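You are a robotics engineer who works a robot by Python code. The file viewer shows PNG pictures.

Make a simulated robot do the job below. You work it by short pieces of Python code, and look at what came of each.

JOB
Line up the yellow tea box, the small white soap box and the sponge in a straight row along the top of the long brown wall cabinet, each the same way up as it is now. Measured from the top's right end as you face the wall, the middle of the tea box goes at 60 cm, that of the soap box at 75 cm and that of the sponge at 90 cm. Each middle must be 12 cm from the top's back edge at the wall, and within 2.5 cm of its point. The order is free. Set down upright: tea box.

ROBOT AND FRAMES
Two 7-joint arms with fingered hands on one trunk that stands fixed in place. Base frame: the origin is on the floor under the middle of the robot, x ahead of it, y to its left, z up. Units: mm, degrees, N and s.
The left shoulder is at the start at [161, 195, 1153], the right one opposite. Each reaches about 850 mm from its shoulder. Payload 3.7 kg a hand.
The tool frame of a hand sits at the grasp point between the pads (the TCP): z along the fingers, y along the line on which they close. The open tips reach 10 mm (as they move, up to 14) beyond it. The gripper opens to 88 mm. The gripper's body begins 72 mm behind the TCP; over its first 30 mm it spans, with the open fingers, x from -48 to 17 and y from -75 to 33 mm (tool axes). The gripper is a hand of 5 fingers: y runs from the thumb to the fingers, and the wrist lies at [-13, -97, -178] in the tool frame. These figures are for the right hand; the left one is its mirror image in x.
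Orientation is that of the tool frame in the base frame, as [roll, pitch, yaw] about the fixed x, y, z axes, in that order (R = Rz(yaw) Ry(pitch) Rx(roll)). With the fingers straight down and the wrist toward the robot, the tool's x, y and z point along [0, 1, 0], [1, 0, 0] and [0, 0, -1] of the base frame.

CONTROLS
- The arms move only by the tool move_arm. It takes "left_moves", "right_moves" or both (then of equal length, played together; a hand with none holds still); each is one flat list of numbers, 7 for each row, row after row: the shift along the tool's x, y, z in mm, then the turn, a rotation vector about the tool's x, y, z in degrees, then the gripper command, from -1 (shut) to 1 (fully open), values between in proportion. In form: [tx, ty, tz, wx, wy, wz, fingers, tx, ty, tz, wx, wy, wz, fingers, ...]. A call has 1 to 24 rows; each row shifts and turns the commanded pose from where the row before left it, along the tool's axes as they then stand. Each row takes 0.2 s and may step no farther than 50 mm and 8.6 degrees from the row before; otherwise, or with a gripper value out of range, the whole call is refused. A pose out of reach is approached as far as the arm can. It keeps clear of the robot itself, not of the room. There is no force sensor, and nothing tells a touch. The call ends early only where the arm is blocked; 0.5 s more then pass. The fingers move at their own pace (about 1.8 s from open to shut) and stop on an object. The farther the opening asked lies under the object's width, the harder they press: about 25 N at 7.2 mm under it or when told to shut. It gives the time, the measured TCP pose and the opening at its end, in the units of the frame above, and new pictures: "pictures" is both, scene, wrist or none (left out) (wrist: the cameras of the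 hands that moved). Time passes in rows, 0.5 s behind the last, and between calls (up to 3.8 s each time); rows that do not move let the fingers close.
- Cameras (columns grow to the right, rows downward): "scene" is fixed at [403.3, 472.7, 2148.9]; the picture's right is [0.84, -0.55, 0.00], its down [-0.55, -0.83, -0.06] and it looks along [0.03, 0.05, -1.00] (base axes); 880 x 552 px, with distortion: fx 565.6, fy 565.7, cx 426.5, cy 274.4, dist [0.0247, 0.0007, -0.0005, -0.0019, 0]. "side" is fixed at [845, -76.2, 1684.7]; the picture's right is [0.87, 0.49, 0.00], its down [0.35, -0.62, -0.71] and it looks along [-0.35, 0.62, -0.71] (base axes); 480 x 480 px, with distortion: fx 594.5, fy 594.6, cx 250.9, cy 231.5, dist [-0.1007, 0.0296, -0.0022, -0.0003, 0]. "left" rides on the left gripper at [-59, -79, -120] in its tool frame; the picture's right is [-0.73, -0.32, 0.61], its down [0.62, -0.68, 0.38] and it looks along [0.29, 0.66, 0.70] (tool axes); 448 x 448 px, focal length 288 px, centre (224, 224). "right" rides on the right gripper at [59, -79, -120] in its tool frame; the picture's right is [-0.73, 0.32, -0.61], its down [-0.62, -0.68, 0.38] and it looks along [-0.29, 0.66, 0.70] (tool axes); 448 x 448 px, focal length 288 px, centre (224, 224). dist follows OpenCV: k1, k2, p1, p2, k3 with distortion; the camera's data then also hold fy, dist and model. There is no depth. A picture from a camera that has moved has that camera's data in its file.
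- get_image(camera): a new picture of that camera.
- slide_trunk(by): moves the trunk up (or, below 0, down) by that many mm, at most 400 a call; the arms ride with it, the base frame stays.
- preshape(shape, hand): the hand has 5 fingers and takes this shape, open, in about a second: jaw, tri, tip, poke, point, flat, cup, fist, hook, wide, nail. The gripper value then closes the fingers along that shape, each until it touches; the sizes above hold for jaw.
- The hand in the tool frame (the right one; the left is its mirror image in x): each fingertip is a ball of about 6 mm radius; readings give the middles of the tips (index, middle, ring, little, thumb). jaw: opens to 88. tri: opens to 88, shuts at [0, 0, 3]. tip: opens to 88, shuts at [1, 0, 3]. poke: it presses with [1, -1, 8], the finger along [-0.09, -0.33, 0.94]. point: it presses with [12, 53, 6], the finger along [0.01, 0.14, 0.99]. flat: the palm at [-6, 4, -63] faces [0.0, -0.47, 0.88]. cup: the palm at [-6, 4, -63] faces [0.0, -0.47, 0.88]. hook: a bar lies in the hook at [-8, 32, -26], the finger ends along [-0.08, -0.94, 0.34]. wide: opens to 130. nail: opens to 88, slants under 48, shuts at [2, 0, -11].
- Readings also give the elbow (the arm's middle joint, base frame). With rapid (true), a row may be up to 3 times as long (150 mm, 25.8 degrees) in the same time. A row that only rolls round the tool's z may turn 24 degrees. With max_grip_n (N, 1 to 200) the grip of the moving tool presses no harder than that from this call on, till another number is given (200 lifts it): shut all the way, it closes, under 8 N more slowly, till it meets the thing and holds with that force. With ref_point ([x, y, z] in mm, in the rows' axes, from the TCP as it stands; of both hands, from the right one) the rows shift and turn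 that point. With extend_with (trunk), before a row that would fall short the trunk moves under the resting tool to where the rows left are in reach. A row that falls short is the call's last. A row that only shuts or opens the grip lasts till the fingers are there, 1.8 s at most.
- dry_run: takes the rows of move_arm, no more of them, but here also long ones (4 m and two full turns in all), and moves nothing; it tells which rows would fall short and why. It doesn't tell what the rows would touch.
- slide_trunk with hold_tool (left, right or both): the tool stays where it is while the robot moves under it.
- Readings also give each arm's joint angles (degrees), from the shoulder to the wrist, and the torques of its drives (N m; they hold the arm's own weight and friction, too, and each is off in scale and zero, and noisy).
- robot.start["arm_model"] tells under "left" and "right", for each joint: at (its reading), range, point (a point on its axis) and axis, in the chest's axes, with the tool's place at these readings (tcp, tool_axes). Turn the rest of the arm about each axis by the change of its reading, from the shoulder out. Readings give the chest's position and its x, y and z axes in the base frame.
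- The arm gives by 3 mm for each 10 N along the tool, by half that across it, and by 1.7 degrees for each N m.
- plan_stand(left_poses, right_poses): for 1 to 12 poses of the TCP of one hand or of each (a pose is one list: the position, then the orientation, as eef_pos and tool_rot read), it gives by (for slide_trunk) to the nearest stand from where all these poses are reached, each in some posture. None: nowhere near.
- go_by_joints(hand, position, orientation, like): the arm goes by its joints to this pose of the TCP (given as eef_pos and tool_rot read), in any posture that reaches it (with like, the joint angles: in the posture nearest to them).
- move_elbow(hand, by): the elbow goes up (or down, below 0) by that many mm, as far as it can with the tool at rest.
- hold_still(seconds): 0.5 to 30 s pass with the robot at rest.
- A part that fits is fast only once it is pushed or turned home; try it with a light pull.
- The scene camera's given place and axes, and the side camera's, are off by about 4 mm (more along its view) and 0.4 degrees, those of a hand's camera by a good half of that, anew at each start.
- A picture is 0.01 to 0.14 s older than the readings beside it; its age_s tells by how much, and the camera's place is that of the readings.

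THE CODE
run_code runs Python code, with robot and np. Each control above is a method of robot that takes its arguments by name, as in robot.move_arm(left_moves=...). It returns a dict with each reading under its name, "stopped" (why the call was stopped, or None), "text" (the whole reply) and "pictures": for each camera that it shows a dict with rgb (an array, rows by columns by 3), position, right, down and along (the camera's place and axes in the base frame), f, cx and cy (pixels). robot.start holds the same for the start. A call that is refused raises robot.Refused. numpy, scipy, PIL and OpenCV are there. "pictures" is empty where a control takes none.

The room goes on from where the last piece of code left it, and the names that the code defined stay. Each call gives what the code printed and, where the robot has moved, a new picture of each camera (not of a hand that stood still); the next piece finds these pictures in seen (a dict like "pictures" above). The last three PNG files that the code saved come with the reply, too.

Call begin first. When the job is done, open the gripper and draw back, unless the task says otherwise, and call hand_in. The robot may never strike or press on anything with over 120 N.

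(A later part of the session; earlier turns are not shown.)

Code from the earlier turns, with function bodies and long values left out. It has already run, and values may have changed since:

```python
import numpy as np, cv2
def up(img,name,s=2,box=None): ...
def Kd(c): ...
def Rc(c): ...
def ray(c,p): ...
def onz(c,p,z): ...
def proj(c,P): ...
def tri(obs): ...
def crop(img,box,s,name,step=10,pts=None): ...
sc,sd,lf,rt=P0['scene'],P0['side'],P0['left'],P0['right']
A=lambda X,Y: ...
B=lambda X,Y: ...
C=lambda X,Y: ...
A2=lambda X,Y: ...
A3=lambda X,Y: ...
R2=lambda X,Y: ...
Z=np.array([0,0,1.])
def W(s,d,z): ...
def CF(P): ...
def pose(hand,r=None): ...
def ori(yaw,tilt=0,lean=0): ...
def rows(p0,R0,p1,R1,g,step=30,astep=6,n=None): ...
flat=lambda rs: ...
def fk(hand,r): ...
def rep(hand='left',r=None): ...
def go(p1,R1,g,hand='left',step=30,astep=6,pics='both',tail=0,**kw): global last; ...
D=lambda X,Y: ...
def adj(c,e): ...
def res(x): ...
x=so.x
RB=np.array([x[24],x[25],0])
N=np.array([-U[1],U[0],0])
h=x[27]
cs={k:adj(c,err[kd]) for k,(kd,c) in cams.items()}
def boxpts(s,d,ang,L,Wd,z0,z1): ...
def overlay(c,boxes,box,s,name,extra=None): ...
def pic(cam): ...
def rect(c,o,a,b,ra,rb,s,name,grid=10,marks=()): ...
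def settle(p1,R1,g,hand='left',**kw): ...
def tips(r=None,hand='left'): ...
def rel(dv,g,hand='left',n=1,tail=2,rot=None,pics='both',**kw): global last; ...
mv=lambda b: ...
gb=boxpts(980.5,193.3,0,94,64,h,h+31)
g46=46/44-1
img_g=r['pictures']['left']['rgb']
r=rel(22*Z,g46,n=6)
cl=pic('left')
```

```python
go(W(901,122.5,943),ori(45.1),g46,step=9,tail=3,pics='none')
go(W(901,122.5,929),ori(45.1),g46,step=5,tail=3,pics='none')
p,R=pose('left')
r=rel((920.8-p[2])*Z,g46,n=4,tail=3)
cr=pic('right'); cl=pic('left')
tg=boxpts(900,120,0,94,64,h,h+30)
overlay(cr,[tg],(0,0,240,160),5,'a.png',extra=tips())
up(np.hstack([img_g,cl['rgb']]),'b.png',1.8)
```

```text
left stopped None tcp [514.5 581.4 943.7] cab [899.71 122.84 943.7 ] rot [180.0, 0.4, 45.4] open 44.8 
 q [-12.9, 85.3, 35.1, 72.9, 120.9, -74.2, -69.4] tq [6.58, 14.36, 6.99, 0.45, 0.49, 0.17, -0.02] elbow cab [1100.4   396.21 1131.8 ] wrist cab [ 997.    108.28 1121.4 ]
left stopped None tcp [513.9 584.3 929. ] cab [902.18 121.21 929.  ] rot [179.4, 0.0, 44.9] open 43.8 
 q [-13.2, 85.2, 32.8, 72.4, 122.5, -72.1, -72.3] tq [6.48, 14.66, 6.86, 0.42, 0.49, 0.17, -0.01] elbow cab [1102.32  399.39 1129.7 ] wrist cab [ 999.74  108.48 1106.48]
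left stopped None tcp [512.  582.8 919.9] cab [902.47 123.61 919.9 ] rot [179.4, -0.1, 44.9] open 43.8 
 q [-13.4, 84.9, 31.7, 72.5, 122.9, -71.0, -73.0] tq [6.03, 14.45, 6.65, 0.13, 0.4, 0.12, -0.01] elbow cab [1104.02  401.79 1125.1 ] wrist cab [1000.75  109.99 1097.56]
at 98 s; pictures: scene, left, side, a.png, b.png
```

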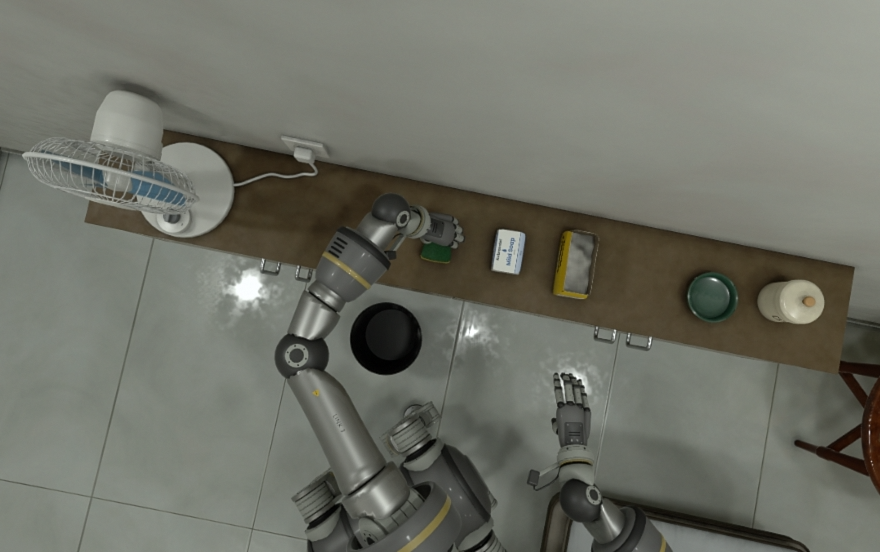

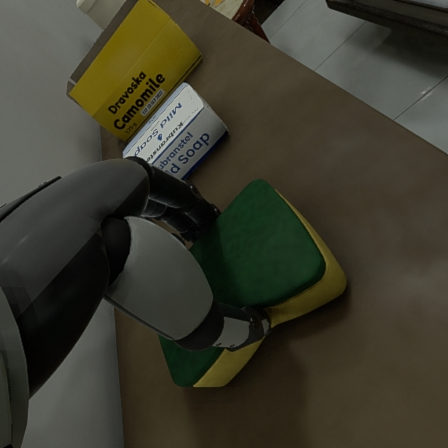

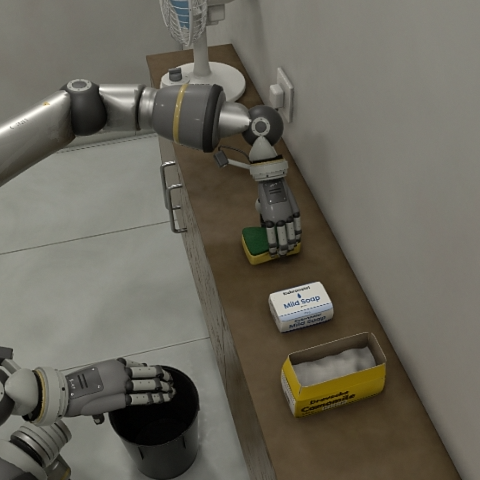

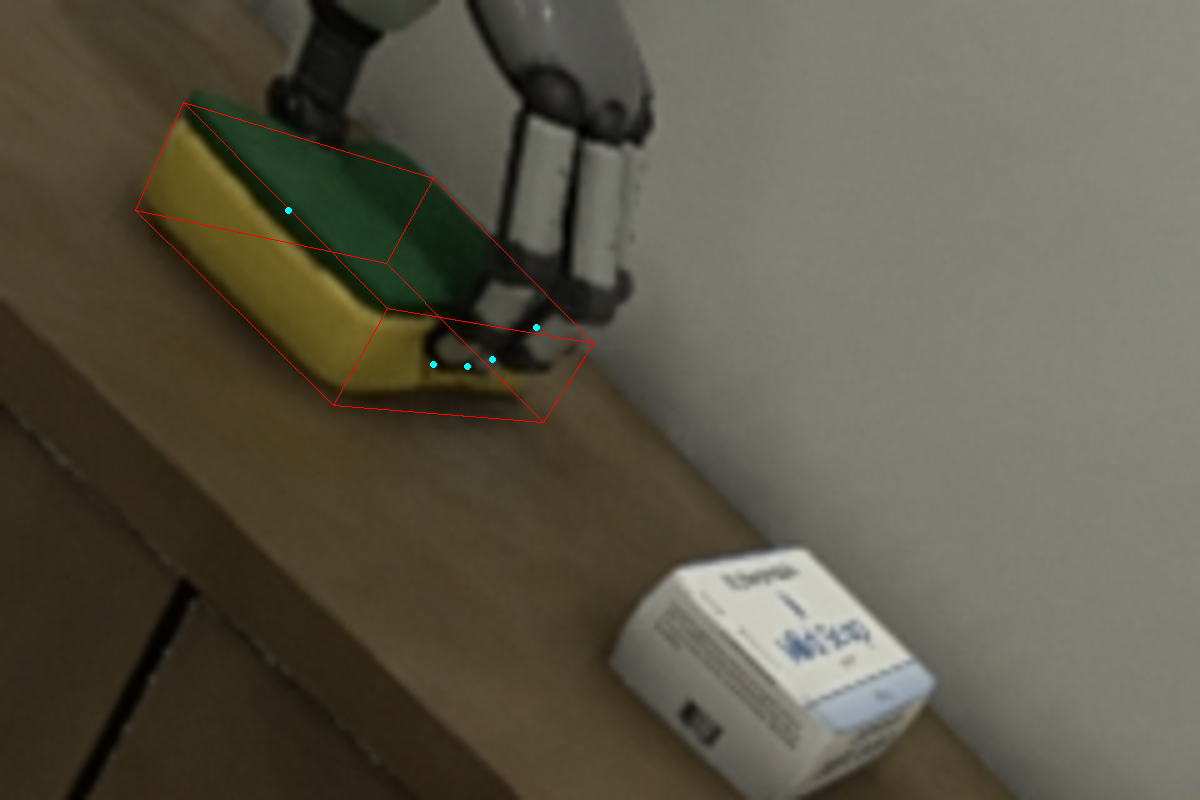

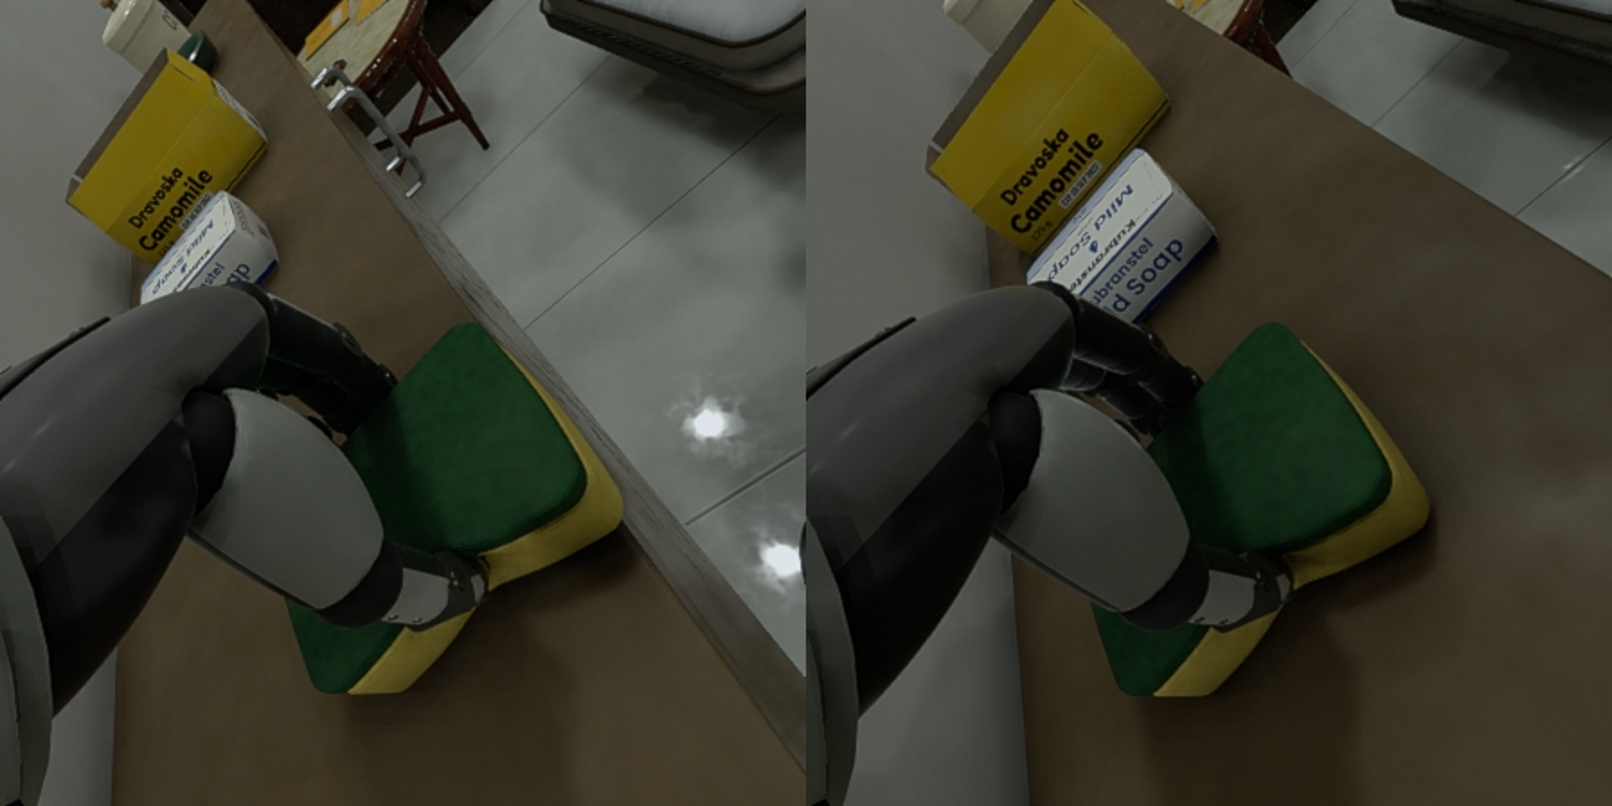

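```python
last=robot.move_arm(left_moves=flat([[0]*6+[g] for g in (0.15,0.25,0.35,0.45,0.6,0.8,1,1,1,1)]),pictures='none'); rep()
rel(80*Z,1,n=8,pics='none')
r=go(W(960,330,1180),ori(75),1,step=22,astep=3,tail=3)
fin={k:pic(k) for k in ('scene','side','left','right')}
tgt=[boxpts(900,120,0,94,64,h,h+30),boxpts(750,120,0,93,61,h,h+34),boxpts(600,120,0,137,60,h,h+48),boxpts(600,120,0,125,54,h+79,h+80)]
overlay(fin['scene'],tgt,(400,190,620,320),6,'a.png')
overlay(fin['side'],tgt,(210,200,410,430),5,'b.png')
overlay(fin['left'],tgt,(150,60,400,380),3.5,'c.png')
```

```text
left stopped None tcp [512.  582.9 919.7] cab [902.54 123.54 919.7 ] rot [179.4, 0.0, 44.9] open 81.7 
 q [-13.4, 85.0, 31.6, 72.5, 123.0, -71.0, -73.0] tq [6.36, 14.62, 6.94, 0.32, 0.52, 0.15, 0.01] elbow cab [1104.02  401.79 1125.1 ] wrist cab [1000.26  109.72 1097.61]
left stopped None tcp [513.8 583.3 999.9] cab [901.55 121.99 999.9 ] rot [179.4, 0.0, 44.9] open 81.7 
 q [-8.0, 85.5, 40.5, 72.8, 117.1, -82.3, -65.0] tq [6.51, 16.13, 6.63, 0.58, 0.54, 0.21, -0.01] elbow cab [1103.31  398.68 1137.6 ] wrist cab [ 999.61  108.32 1177.19]
left stopped None tcp [ 325.   477.5 1178.1] cab [ 960.68  330.18 1178.1 ] rot [-179.7, -0.3, 75.3] open 81.7 
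 q [-25.7, 67.2, 108.0, 117.0, 108.3, -111.7, -3.0] tq [-0.51, 9.77, 3.68, -0.16, 0.03, 0.56, -0.01] elbow cab [1159.84  482.07 1094.9 ] wrist cab [1050.24  367.92 1357.86]
at 112 s; pictures: scene, left, side, a.png, b.png, c.png
```

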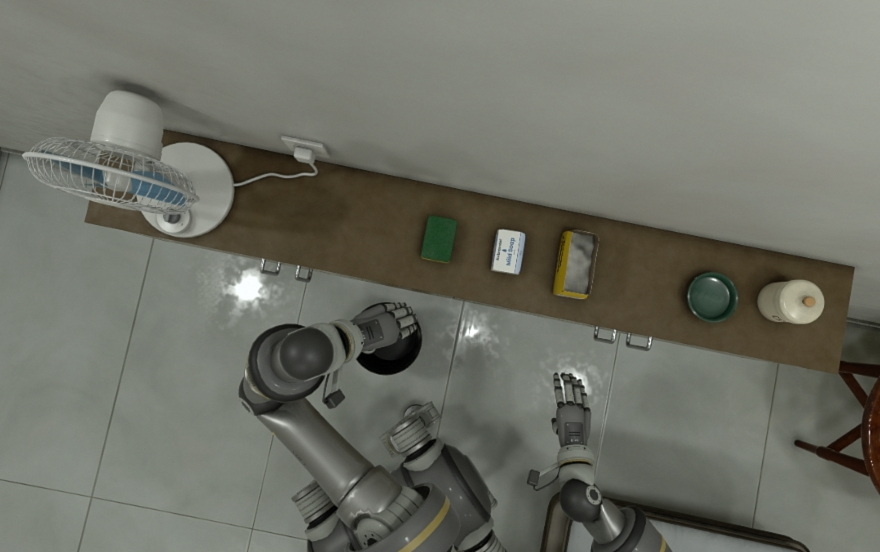

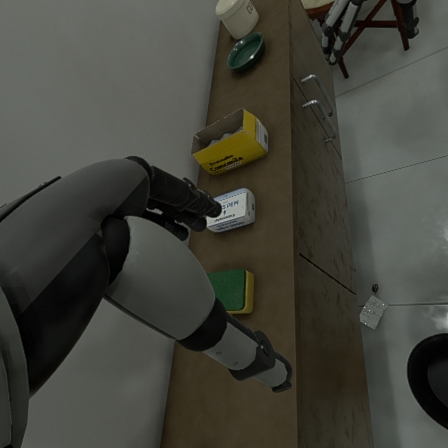

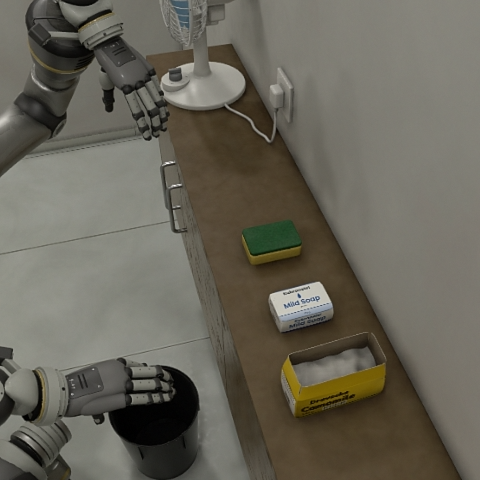

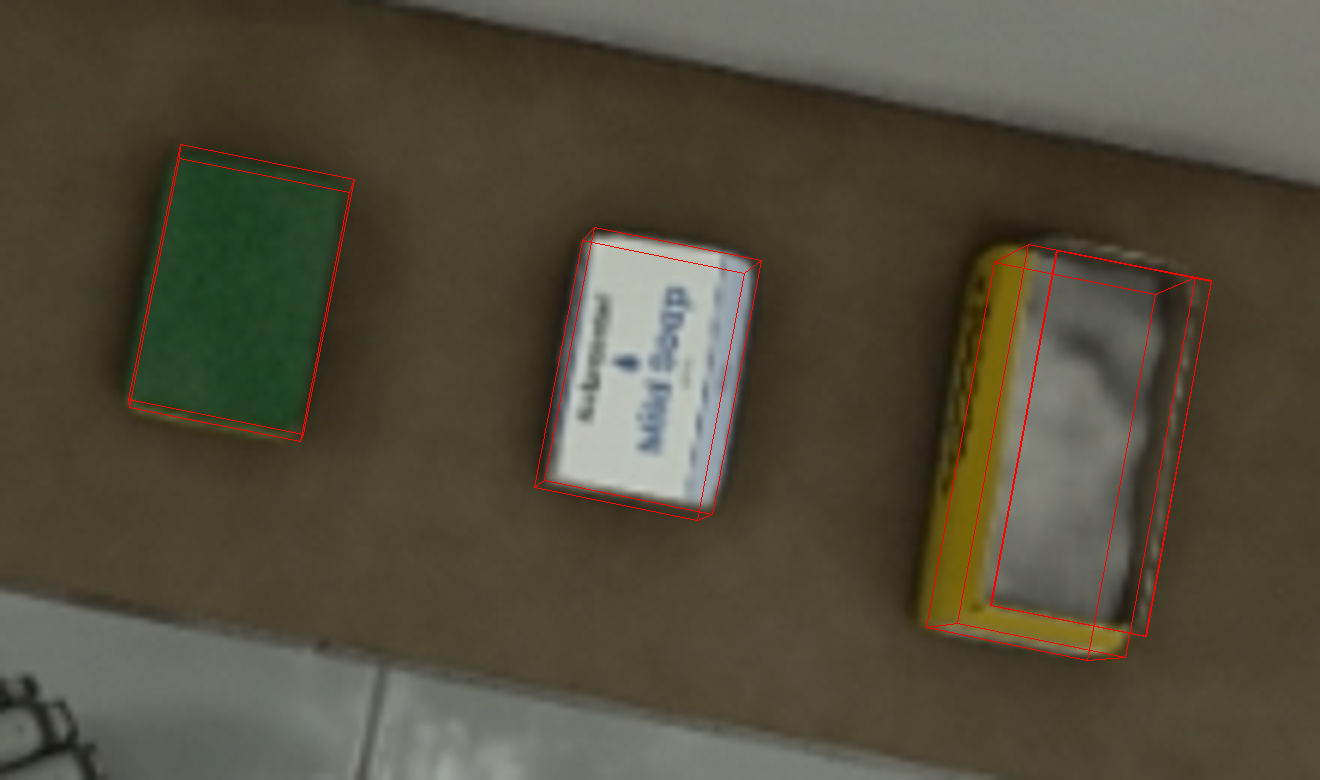

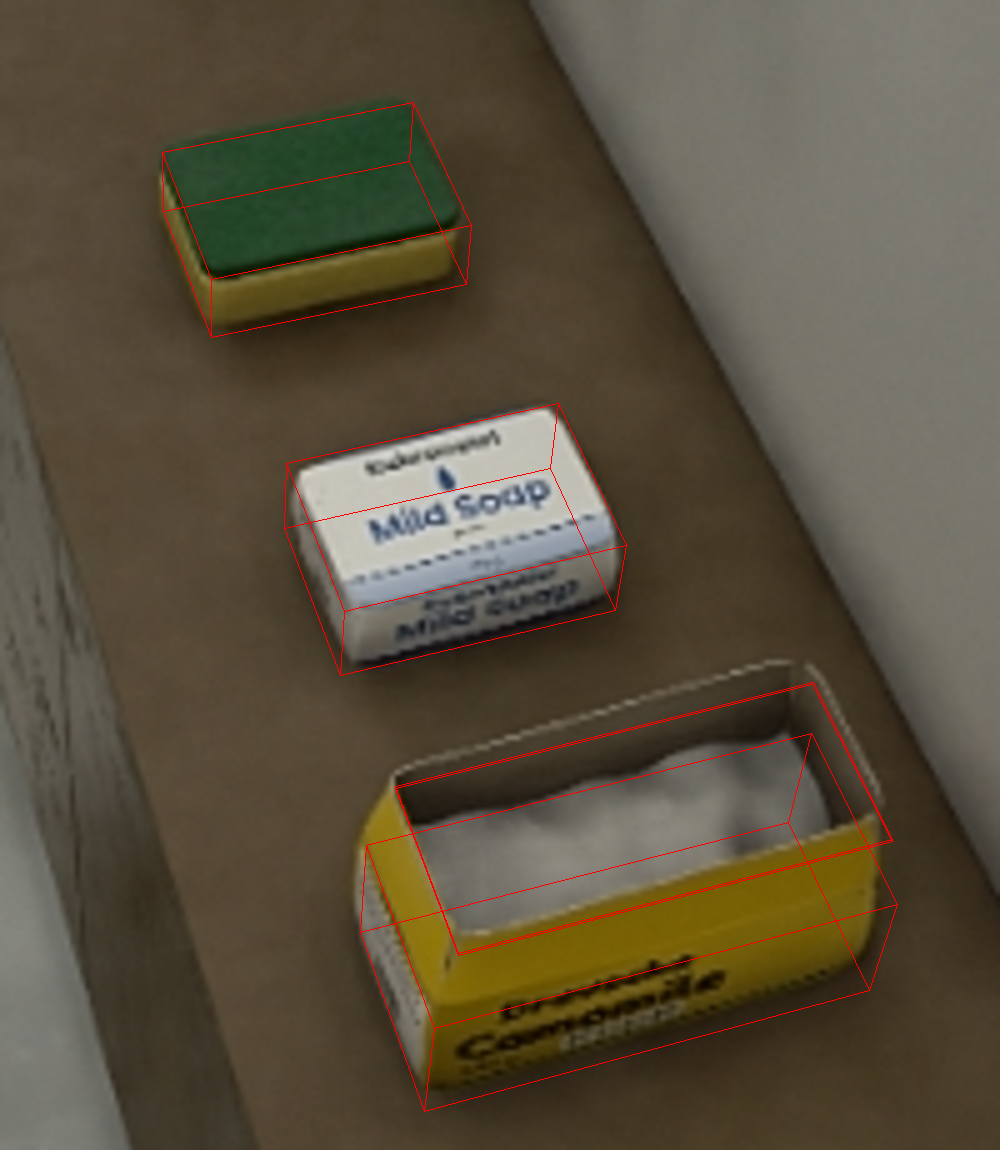

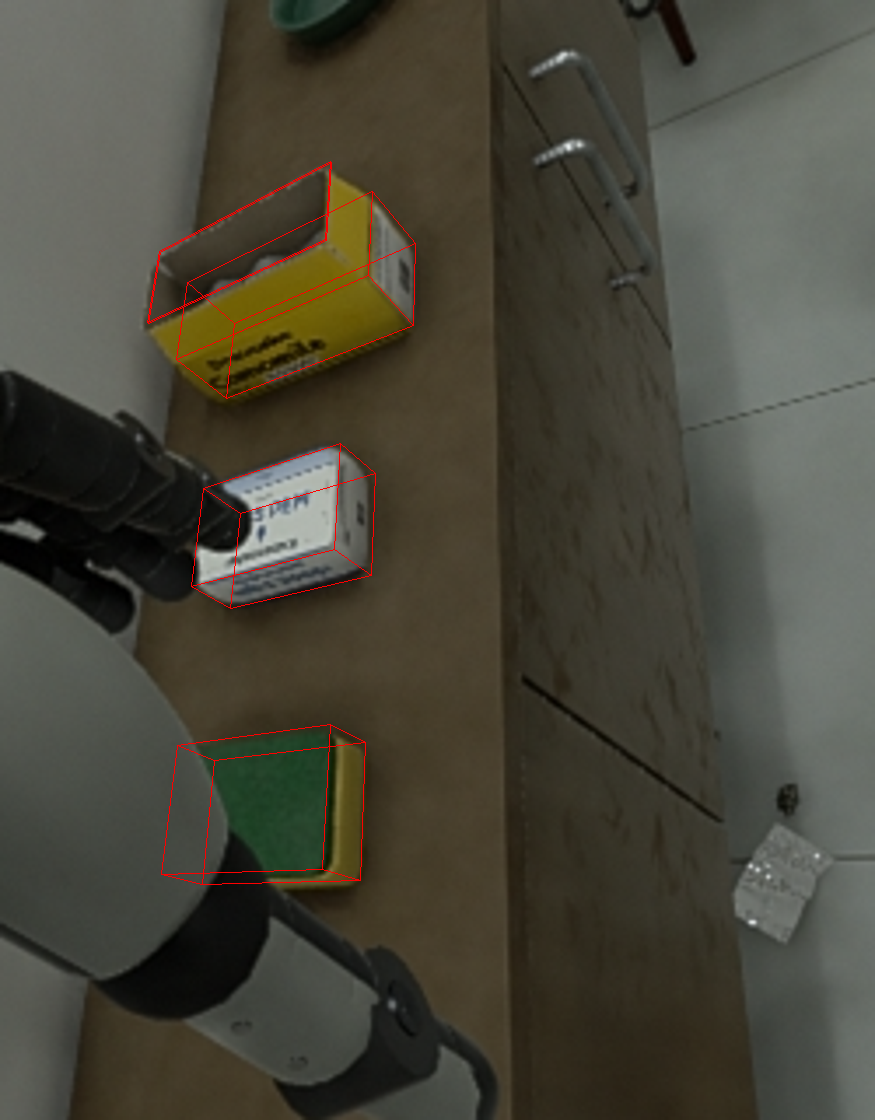

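```python
Fa=lambda X,Y:(400+X/6-.5,190+Y/6-.5); Fb=lambda X,Y:(210+X/5-.5,200+Y/5-.5)
s_,d_=fin['scene'],fin['side']
tea=[tri([(s_,Fa(*a)),(d_,Fb(*b))])[0] for a,b in [((980,600),(392,775)),((1135,630),(452,936)),((1200,268),(885,812)),((1040,238),(803,657))]]
print('tea',[CF(t) for t in tea],CF(np.mean(tea,0)))
print('soap',CF(np.mean([onz(s_,Fa(*a),h+32) for a in [(590,229),(757,260),(712,514),(543,482)]],0)))
print('sponge',CF(np.mean([onz(s_,Fa(*a),h+30) for a in [(175,148),(351,185),(297,442),(124,404)]],0)))
print('middle door seam',CF(onz(cs['sc'],A(622,790),h-18)),'half length',x[29]/2)
df=np.abs(cv2.GaussianBlur(s_['rgb'],(3,3),0).astype(int)-cv2.GaussianBlur(sc['rgb'],(3,3),0)).max(2)
up(np.clip(df*4,0,255).astype(np.uint8),'a.png',1.5)
```

```text
tea [array([631.03, 181.71, 984.66]), array([577.73, 181.95, 986.2 ]), array([579.38,  56.09, 988.97]), array([634.6 ,  56.31, 987.17])] [605.68 119.02 986.75]
soap [750.7  120.05 937.08]
sponge [901.47 122.15 935.08]
middle door seam [844.23 238.68 887.08] half length 834.3258603627734
at 112 s; pictures: a.png
```

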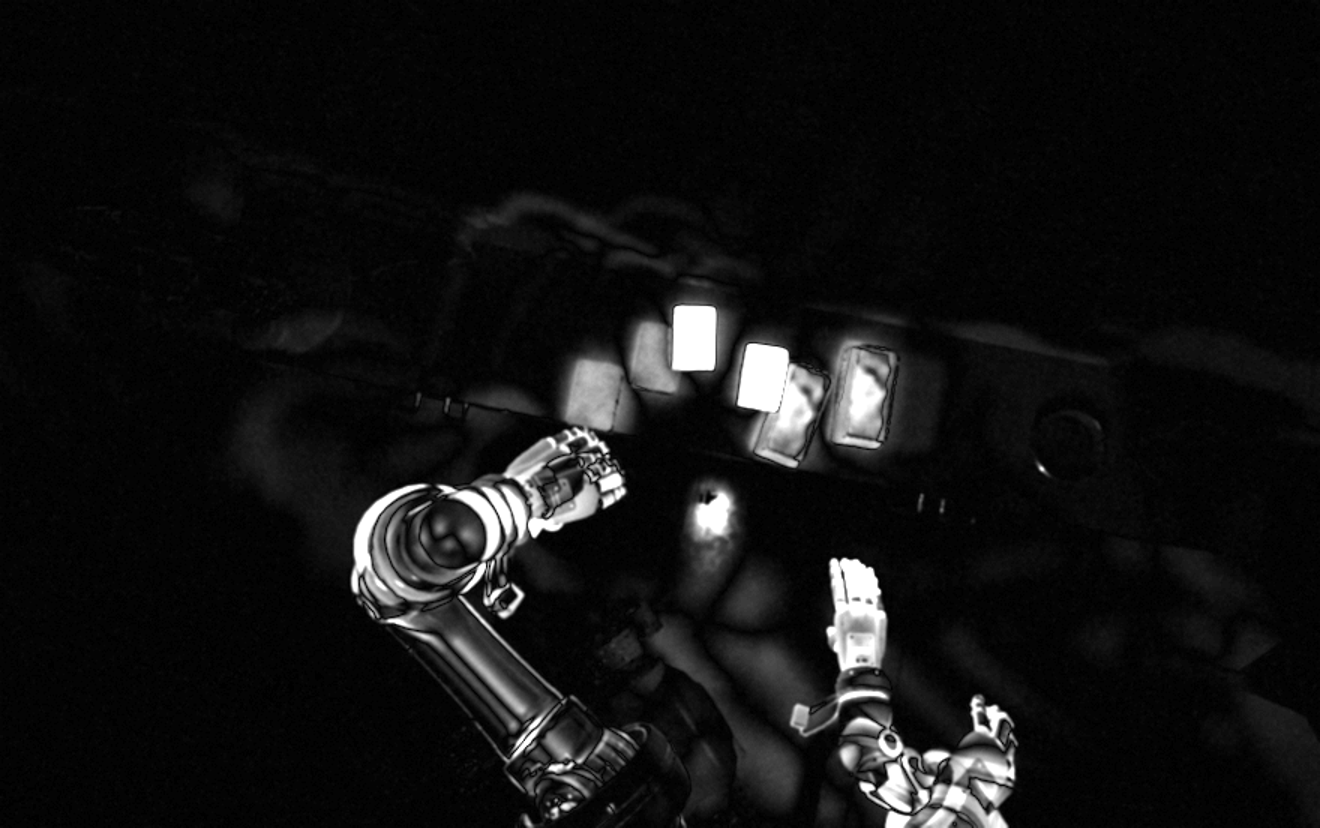

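```python
def onfront(c,p,d=236.4):
    o,v=ray(c,p); t=(d-(o-RB)@N)/(v@N); return CF(o+t*v)
print('mid seam l0',onfront(cs['l0'],C(637,648)),'right cam',onfront(fin['right'],D(93,293)))
print('right seam rt',onfront(cs['rt'],R2(570,745)),'right cam',onfront(fin['right'],D(710,880)))
go(W(330,400,1080),ori(110,0,-10),1,hand='right',step=25,astep=4,tail=3)
c2=pic('right')
ends=np.array([W(0,0,h),W(0,236.4,h),W(0,118,h),W(100,0,h),W(100,236.4,h),W(600,0,h),W(600,236.4,h)])
overlay(c2,[],(0,0,448,448),2.5,'a.png',extra=ends)
```

```text
mid seam l0 [838.85 236.4  885.29] right cam [834.3  236.4  882.52]
right seam rt [419.2  236.4  886.05] right cam [422.97 236.4  881.59]
right stopped None tcp [ 723.7  -20.4 1081.7] cab [ 326.84  401.67 1081.7 ] rot [170.0, 0.2, 110.0] open 87.5 
 q [121.4, 30.9, -88.8, 96.0, -116.8, 63.5, -127.4] tq [17.87, -0.42, 9.17, -1.23, -0.36, -0.4, 0.04] elbow cab [ 291.37  816.11 1207.3 ] wrist cab [ 369.3   521.38 1239.62]
at 118 s; pictures: scene, right, side, a.png
```

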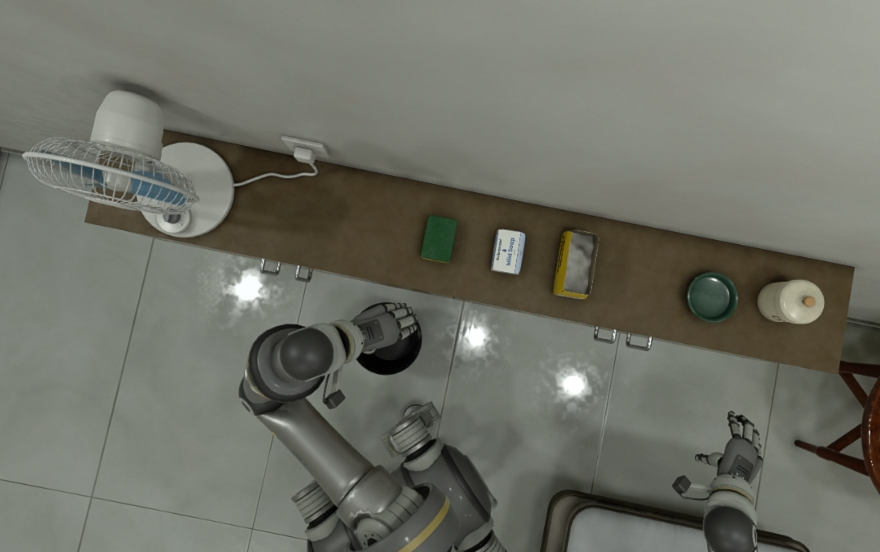

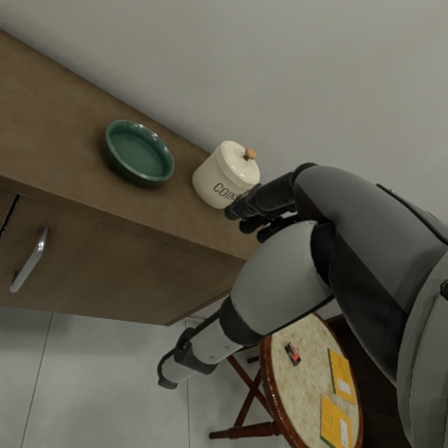

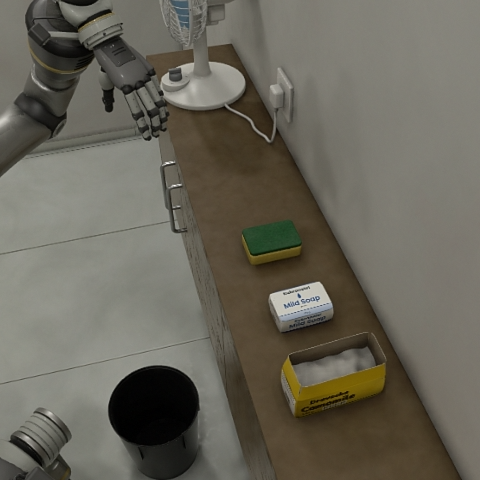

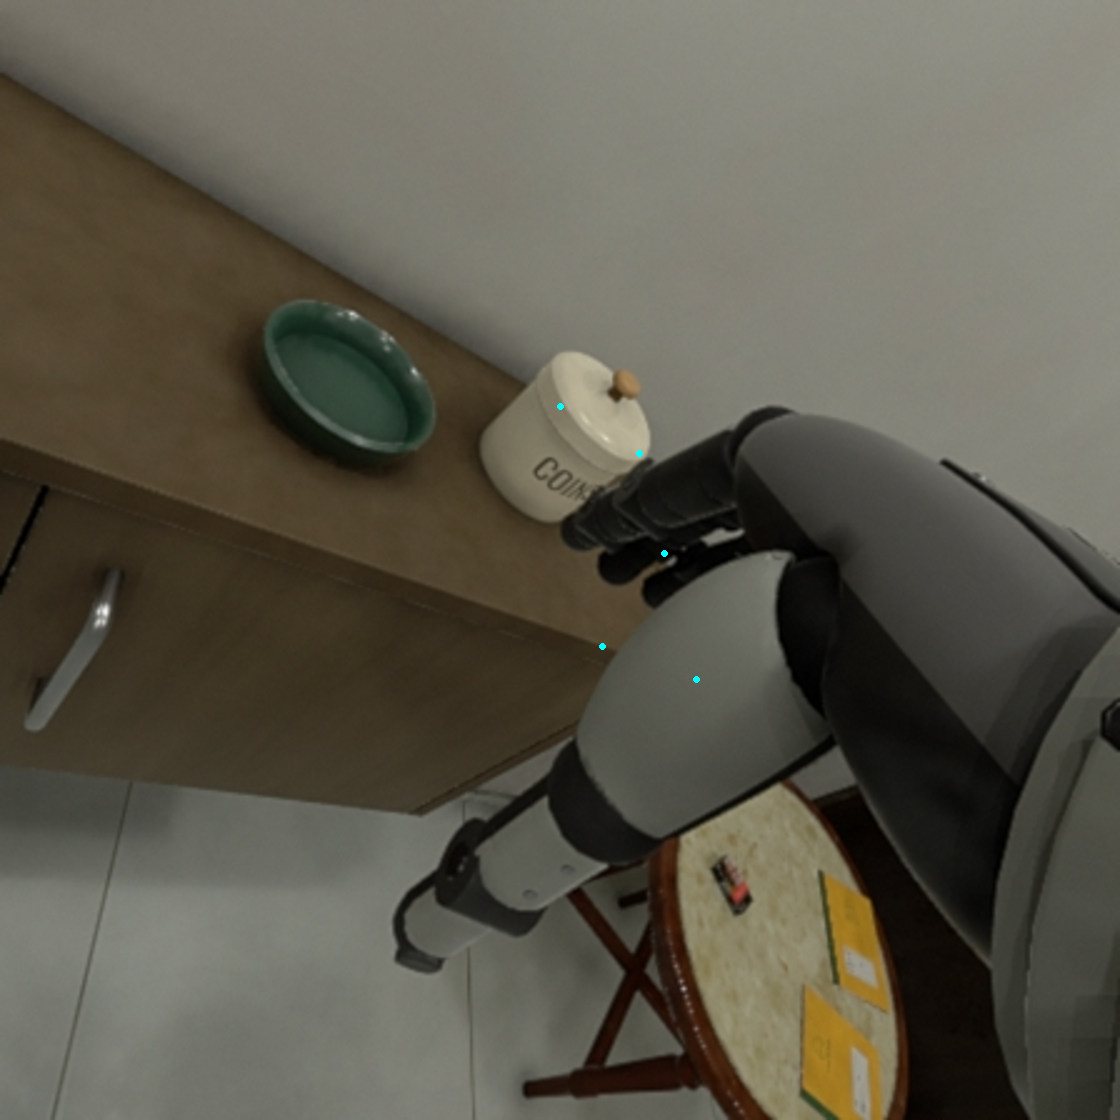

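```python
print('end edge',[onfront(c2,D(*p)) for p in [(420,815),(577,730)]],'seam',onfront(c2,D(47,487)))
go(W(300,420,1120),ori(85,0,-5),1,hand='right',step=20,astep=3,tail=3)
c2=pic('right')
overlay(c2,[],(40,40,300,260),4.5,'a.png',extra=ends)
```

```text
end edge [array([ 19.96, 236.4 , 556.64]), array([ 18.63, 236.4 , 791.39])] seam [415.26 236.4  884.55]
right stopped None tcp [ 728.5  -49.4 1117.9] cab [ 302.97  418.83 1117.9 ] rot [175.1, -0.1, 85.2] open 87.5 
 q [127.1, 26.1, -89.2, 89.5, -115.0, 82.2, -110.8] tq [18.79, -0.6, 8.81, -1.97, -0.5, -0.2, 0.02] elbow cab [ 307.46  797.55 1237.7 ] wrist cab [ 378.33  500.62 1286.62]
at 123 s; pictures: scene, right, side, a.png
```

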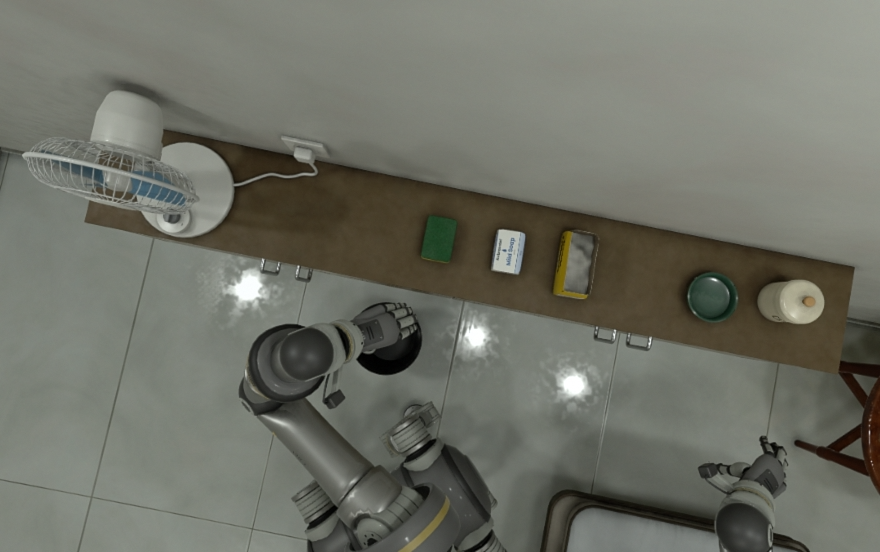

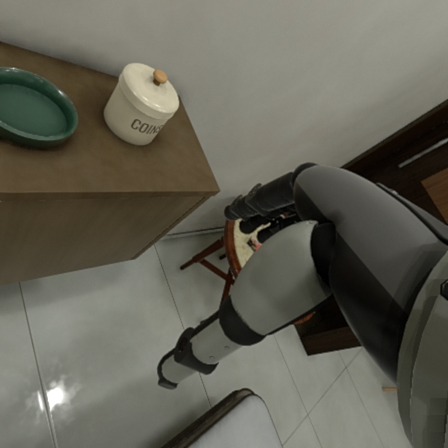

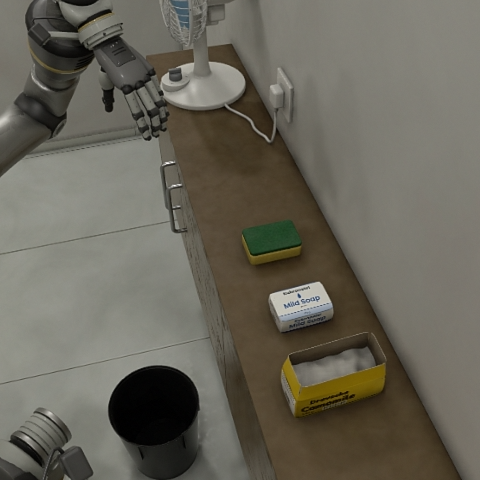

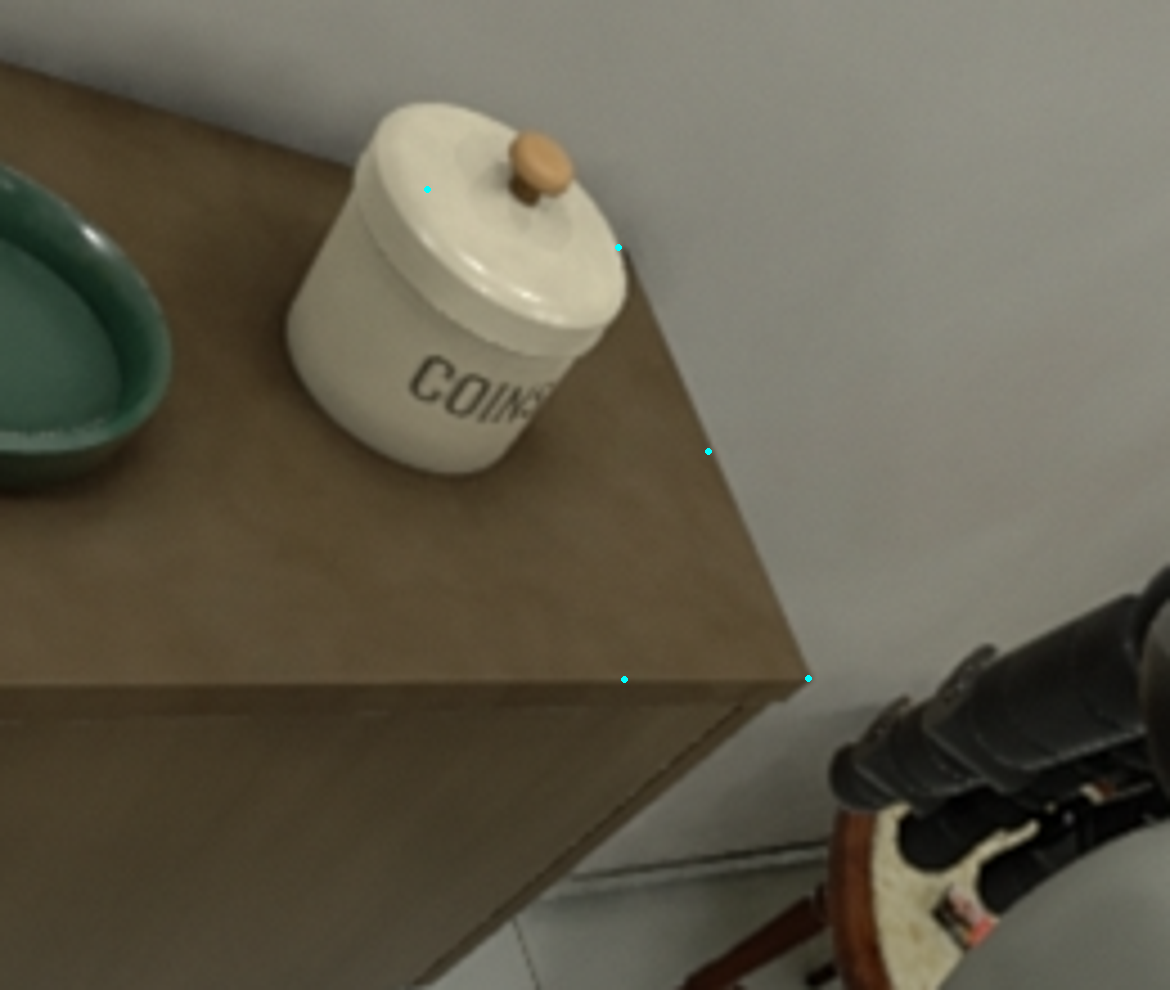

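Request:
hand_in()

```text
Handed in.
```

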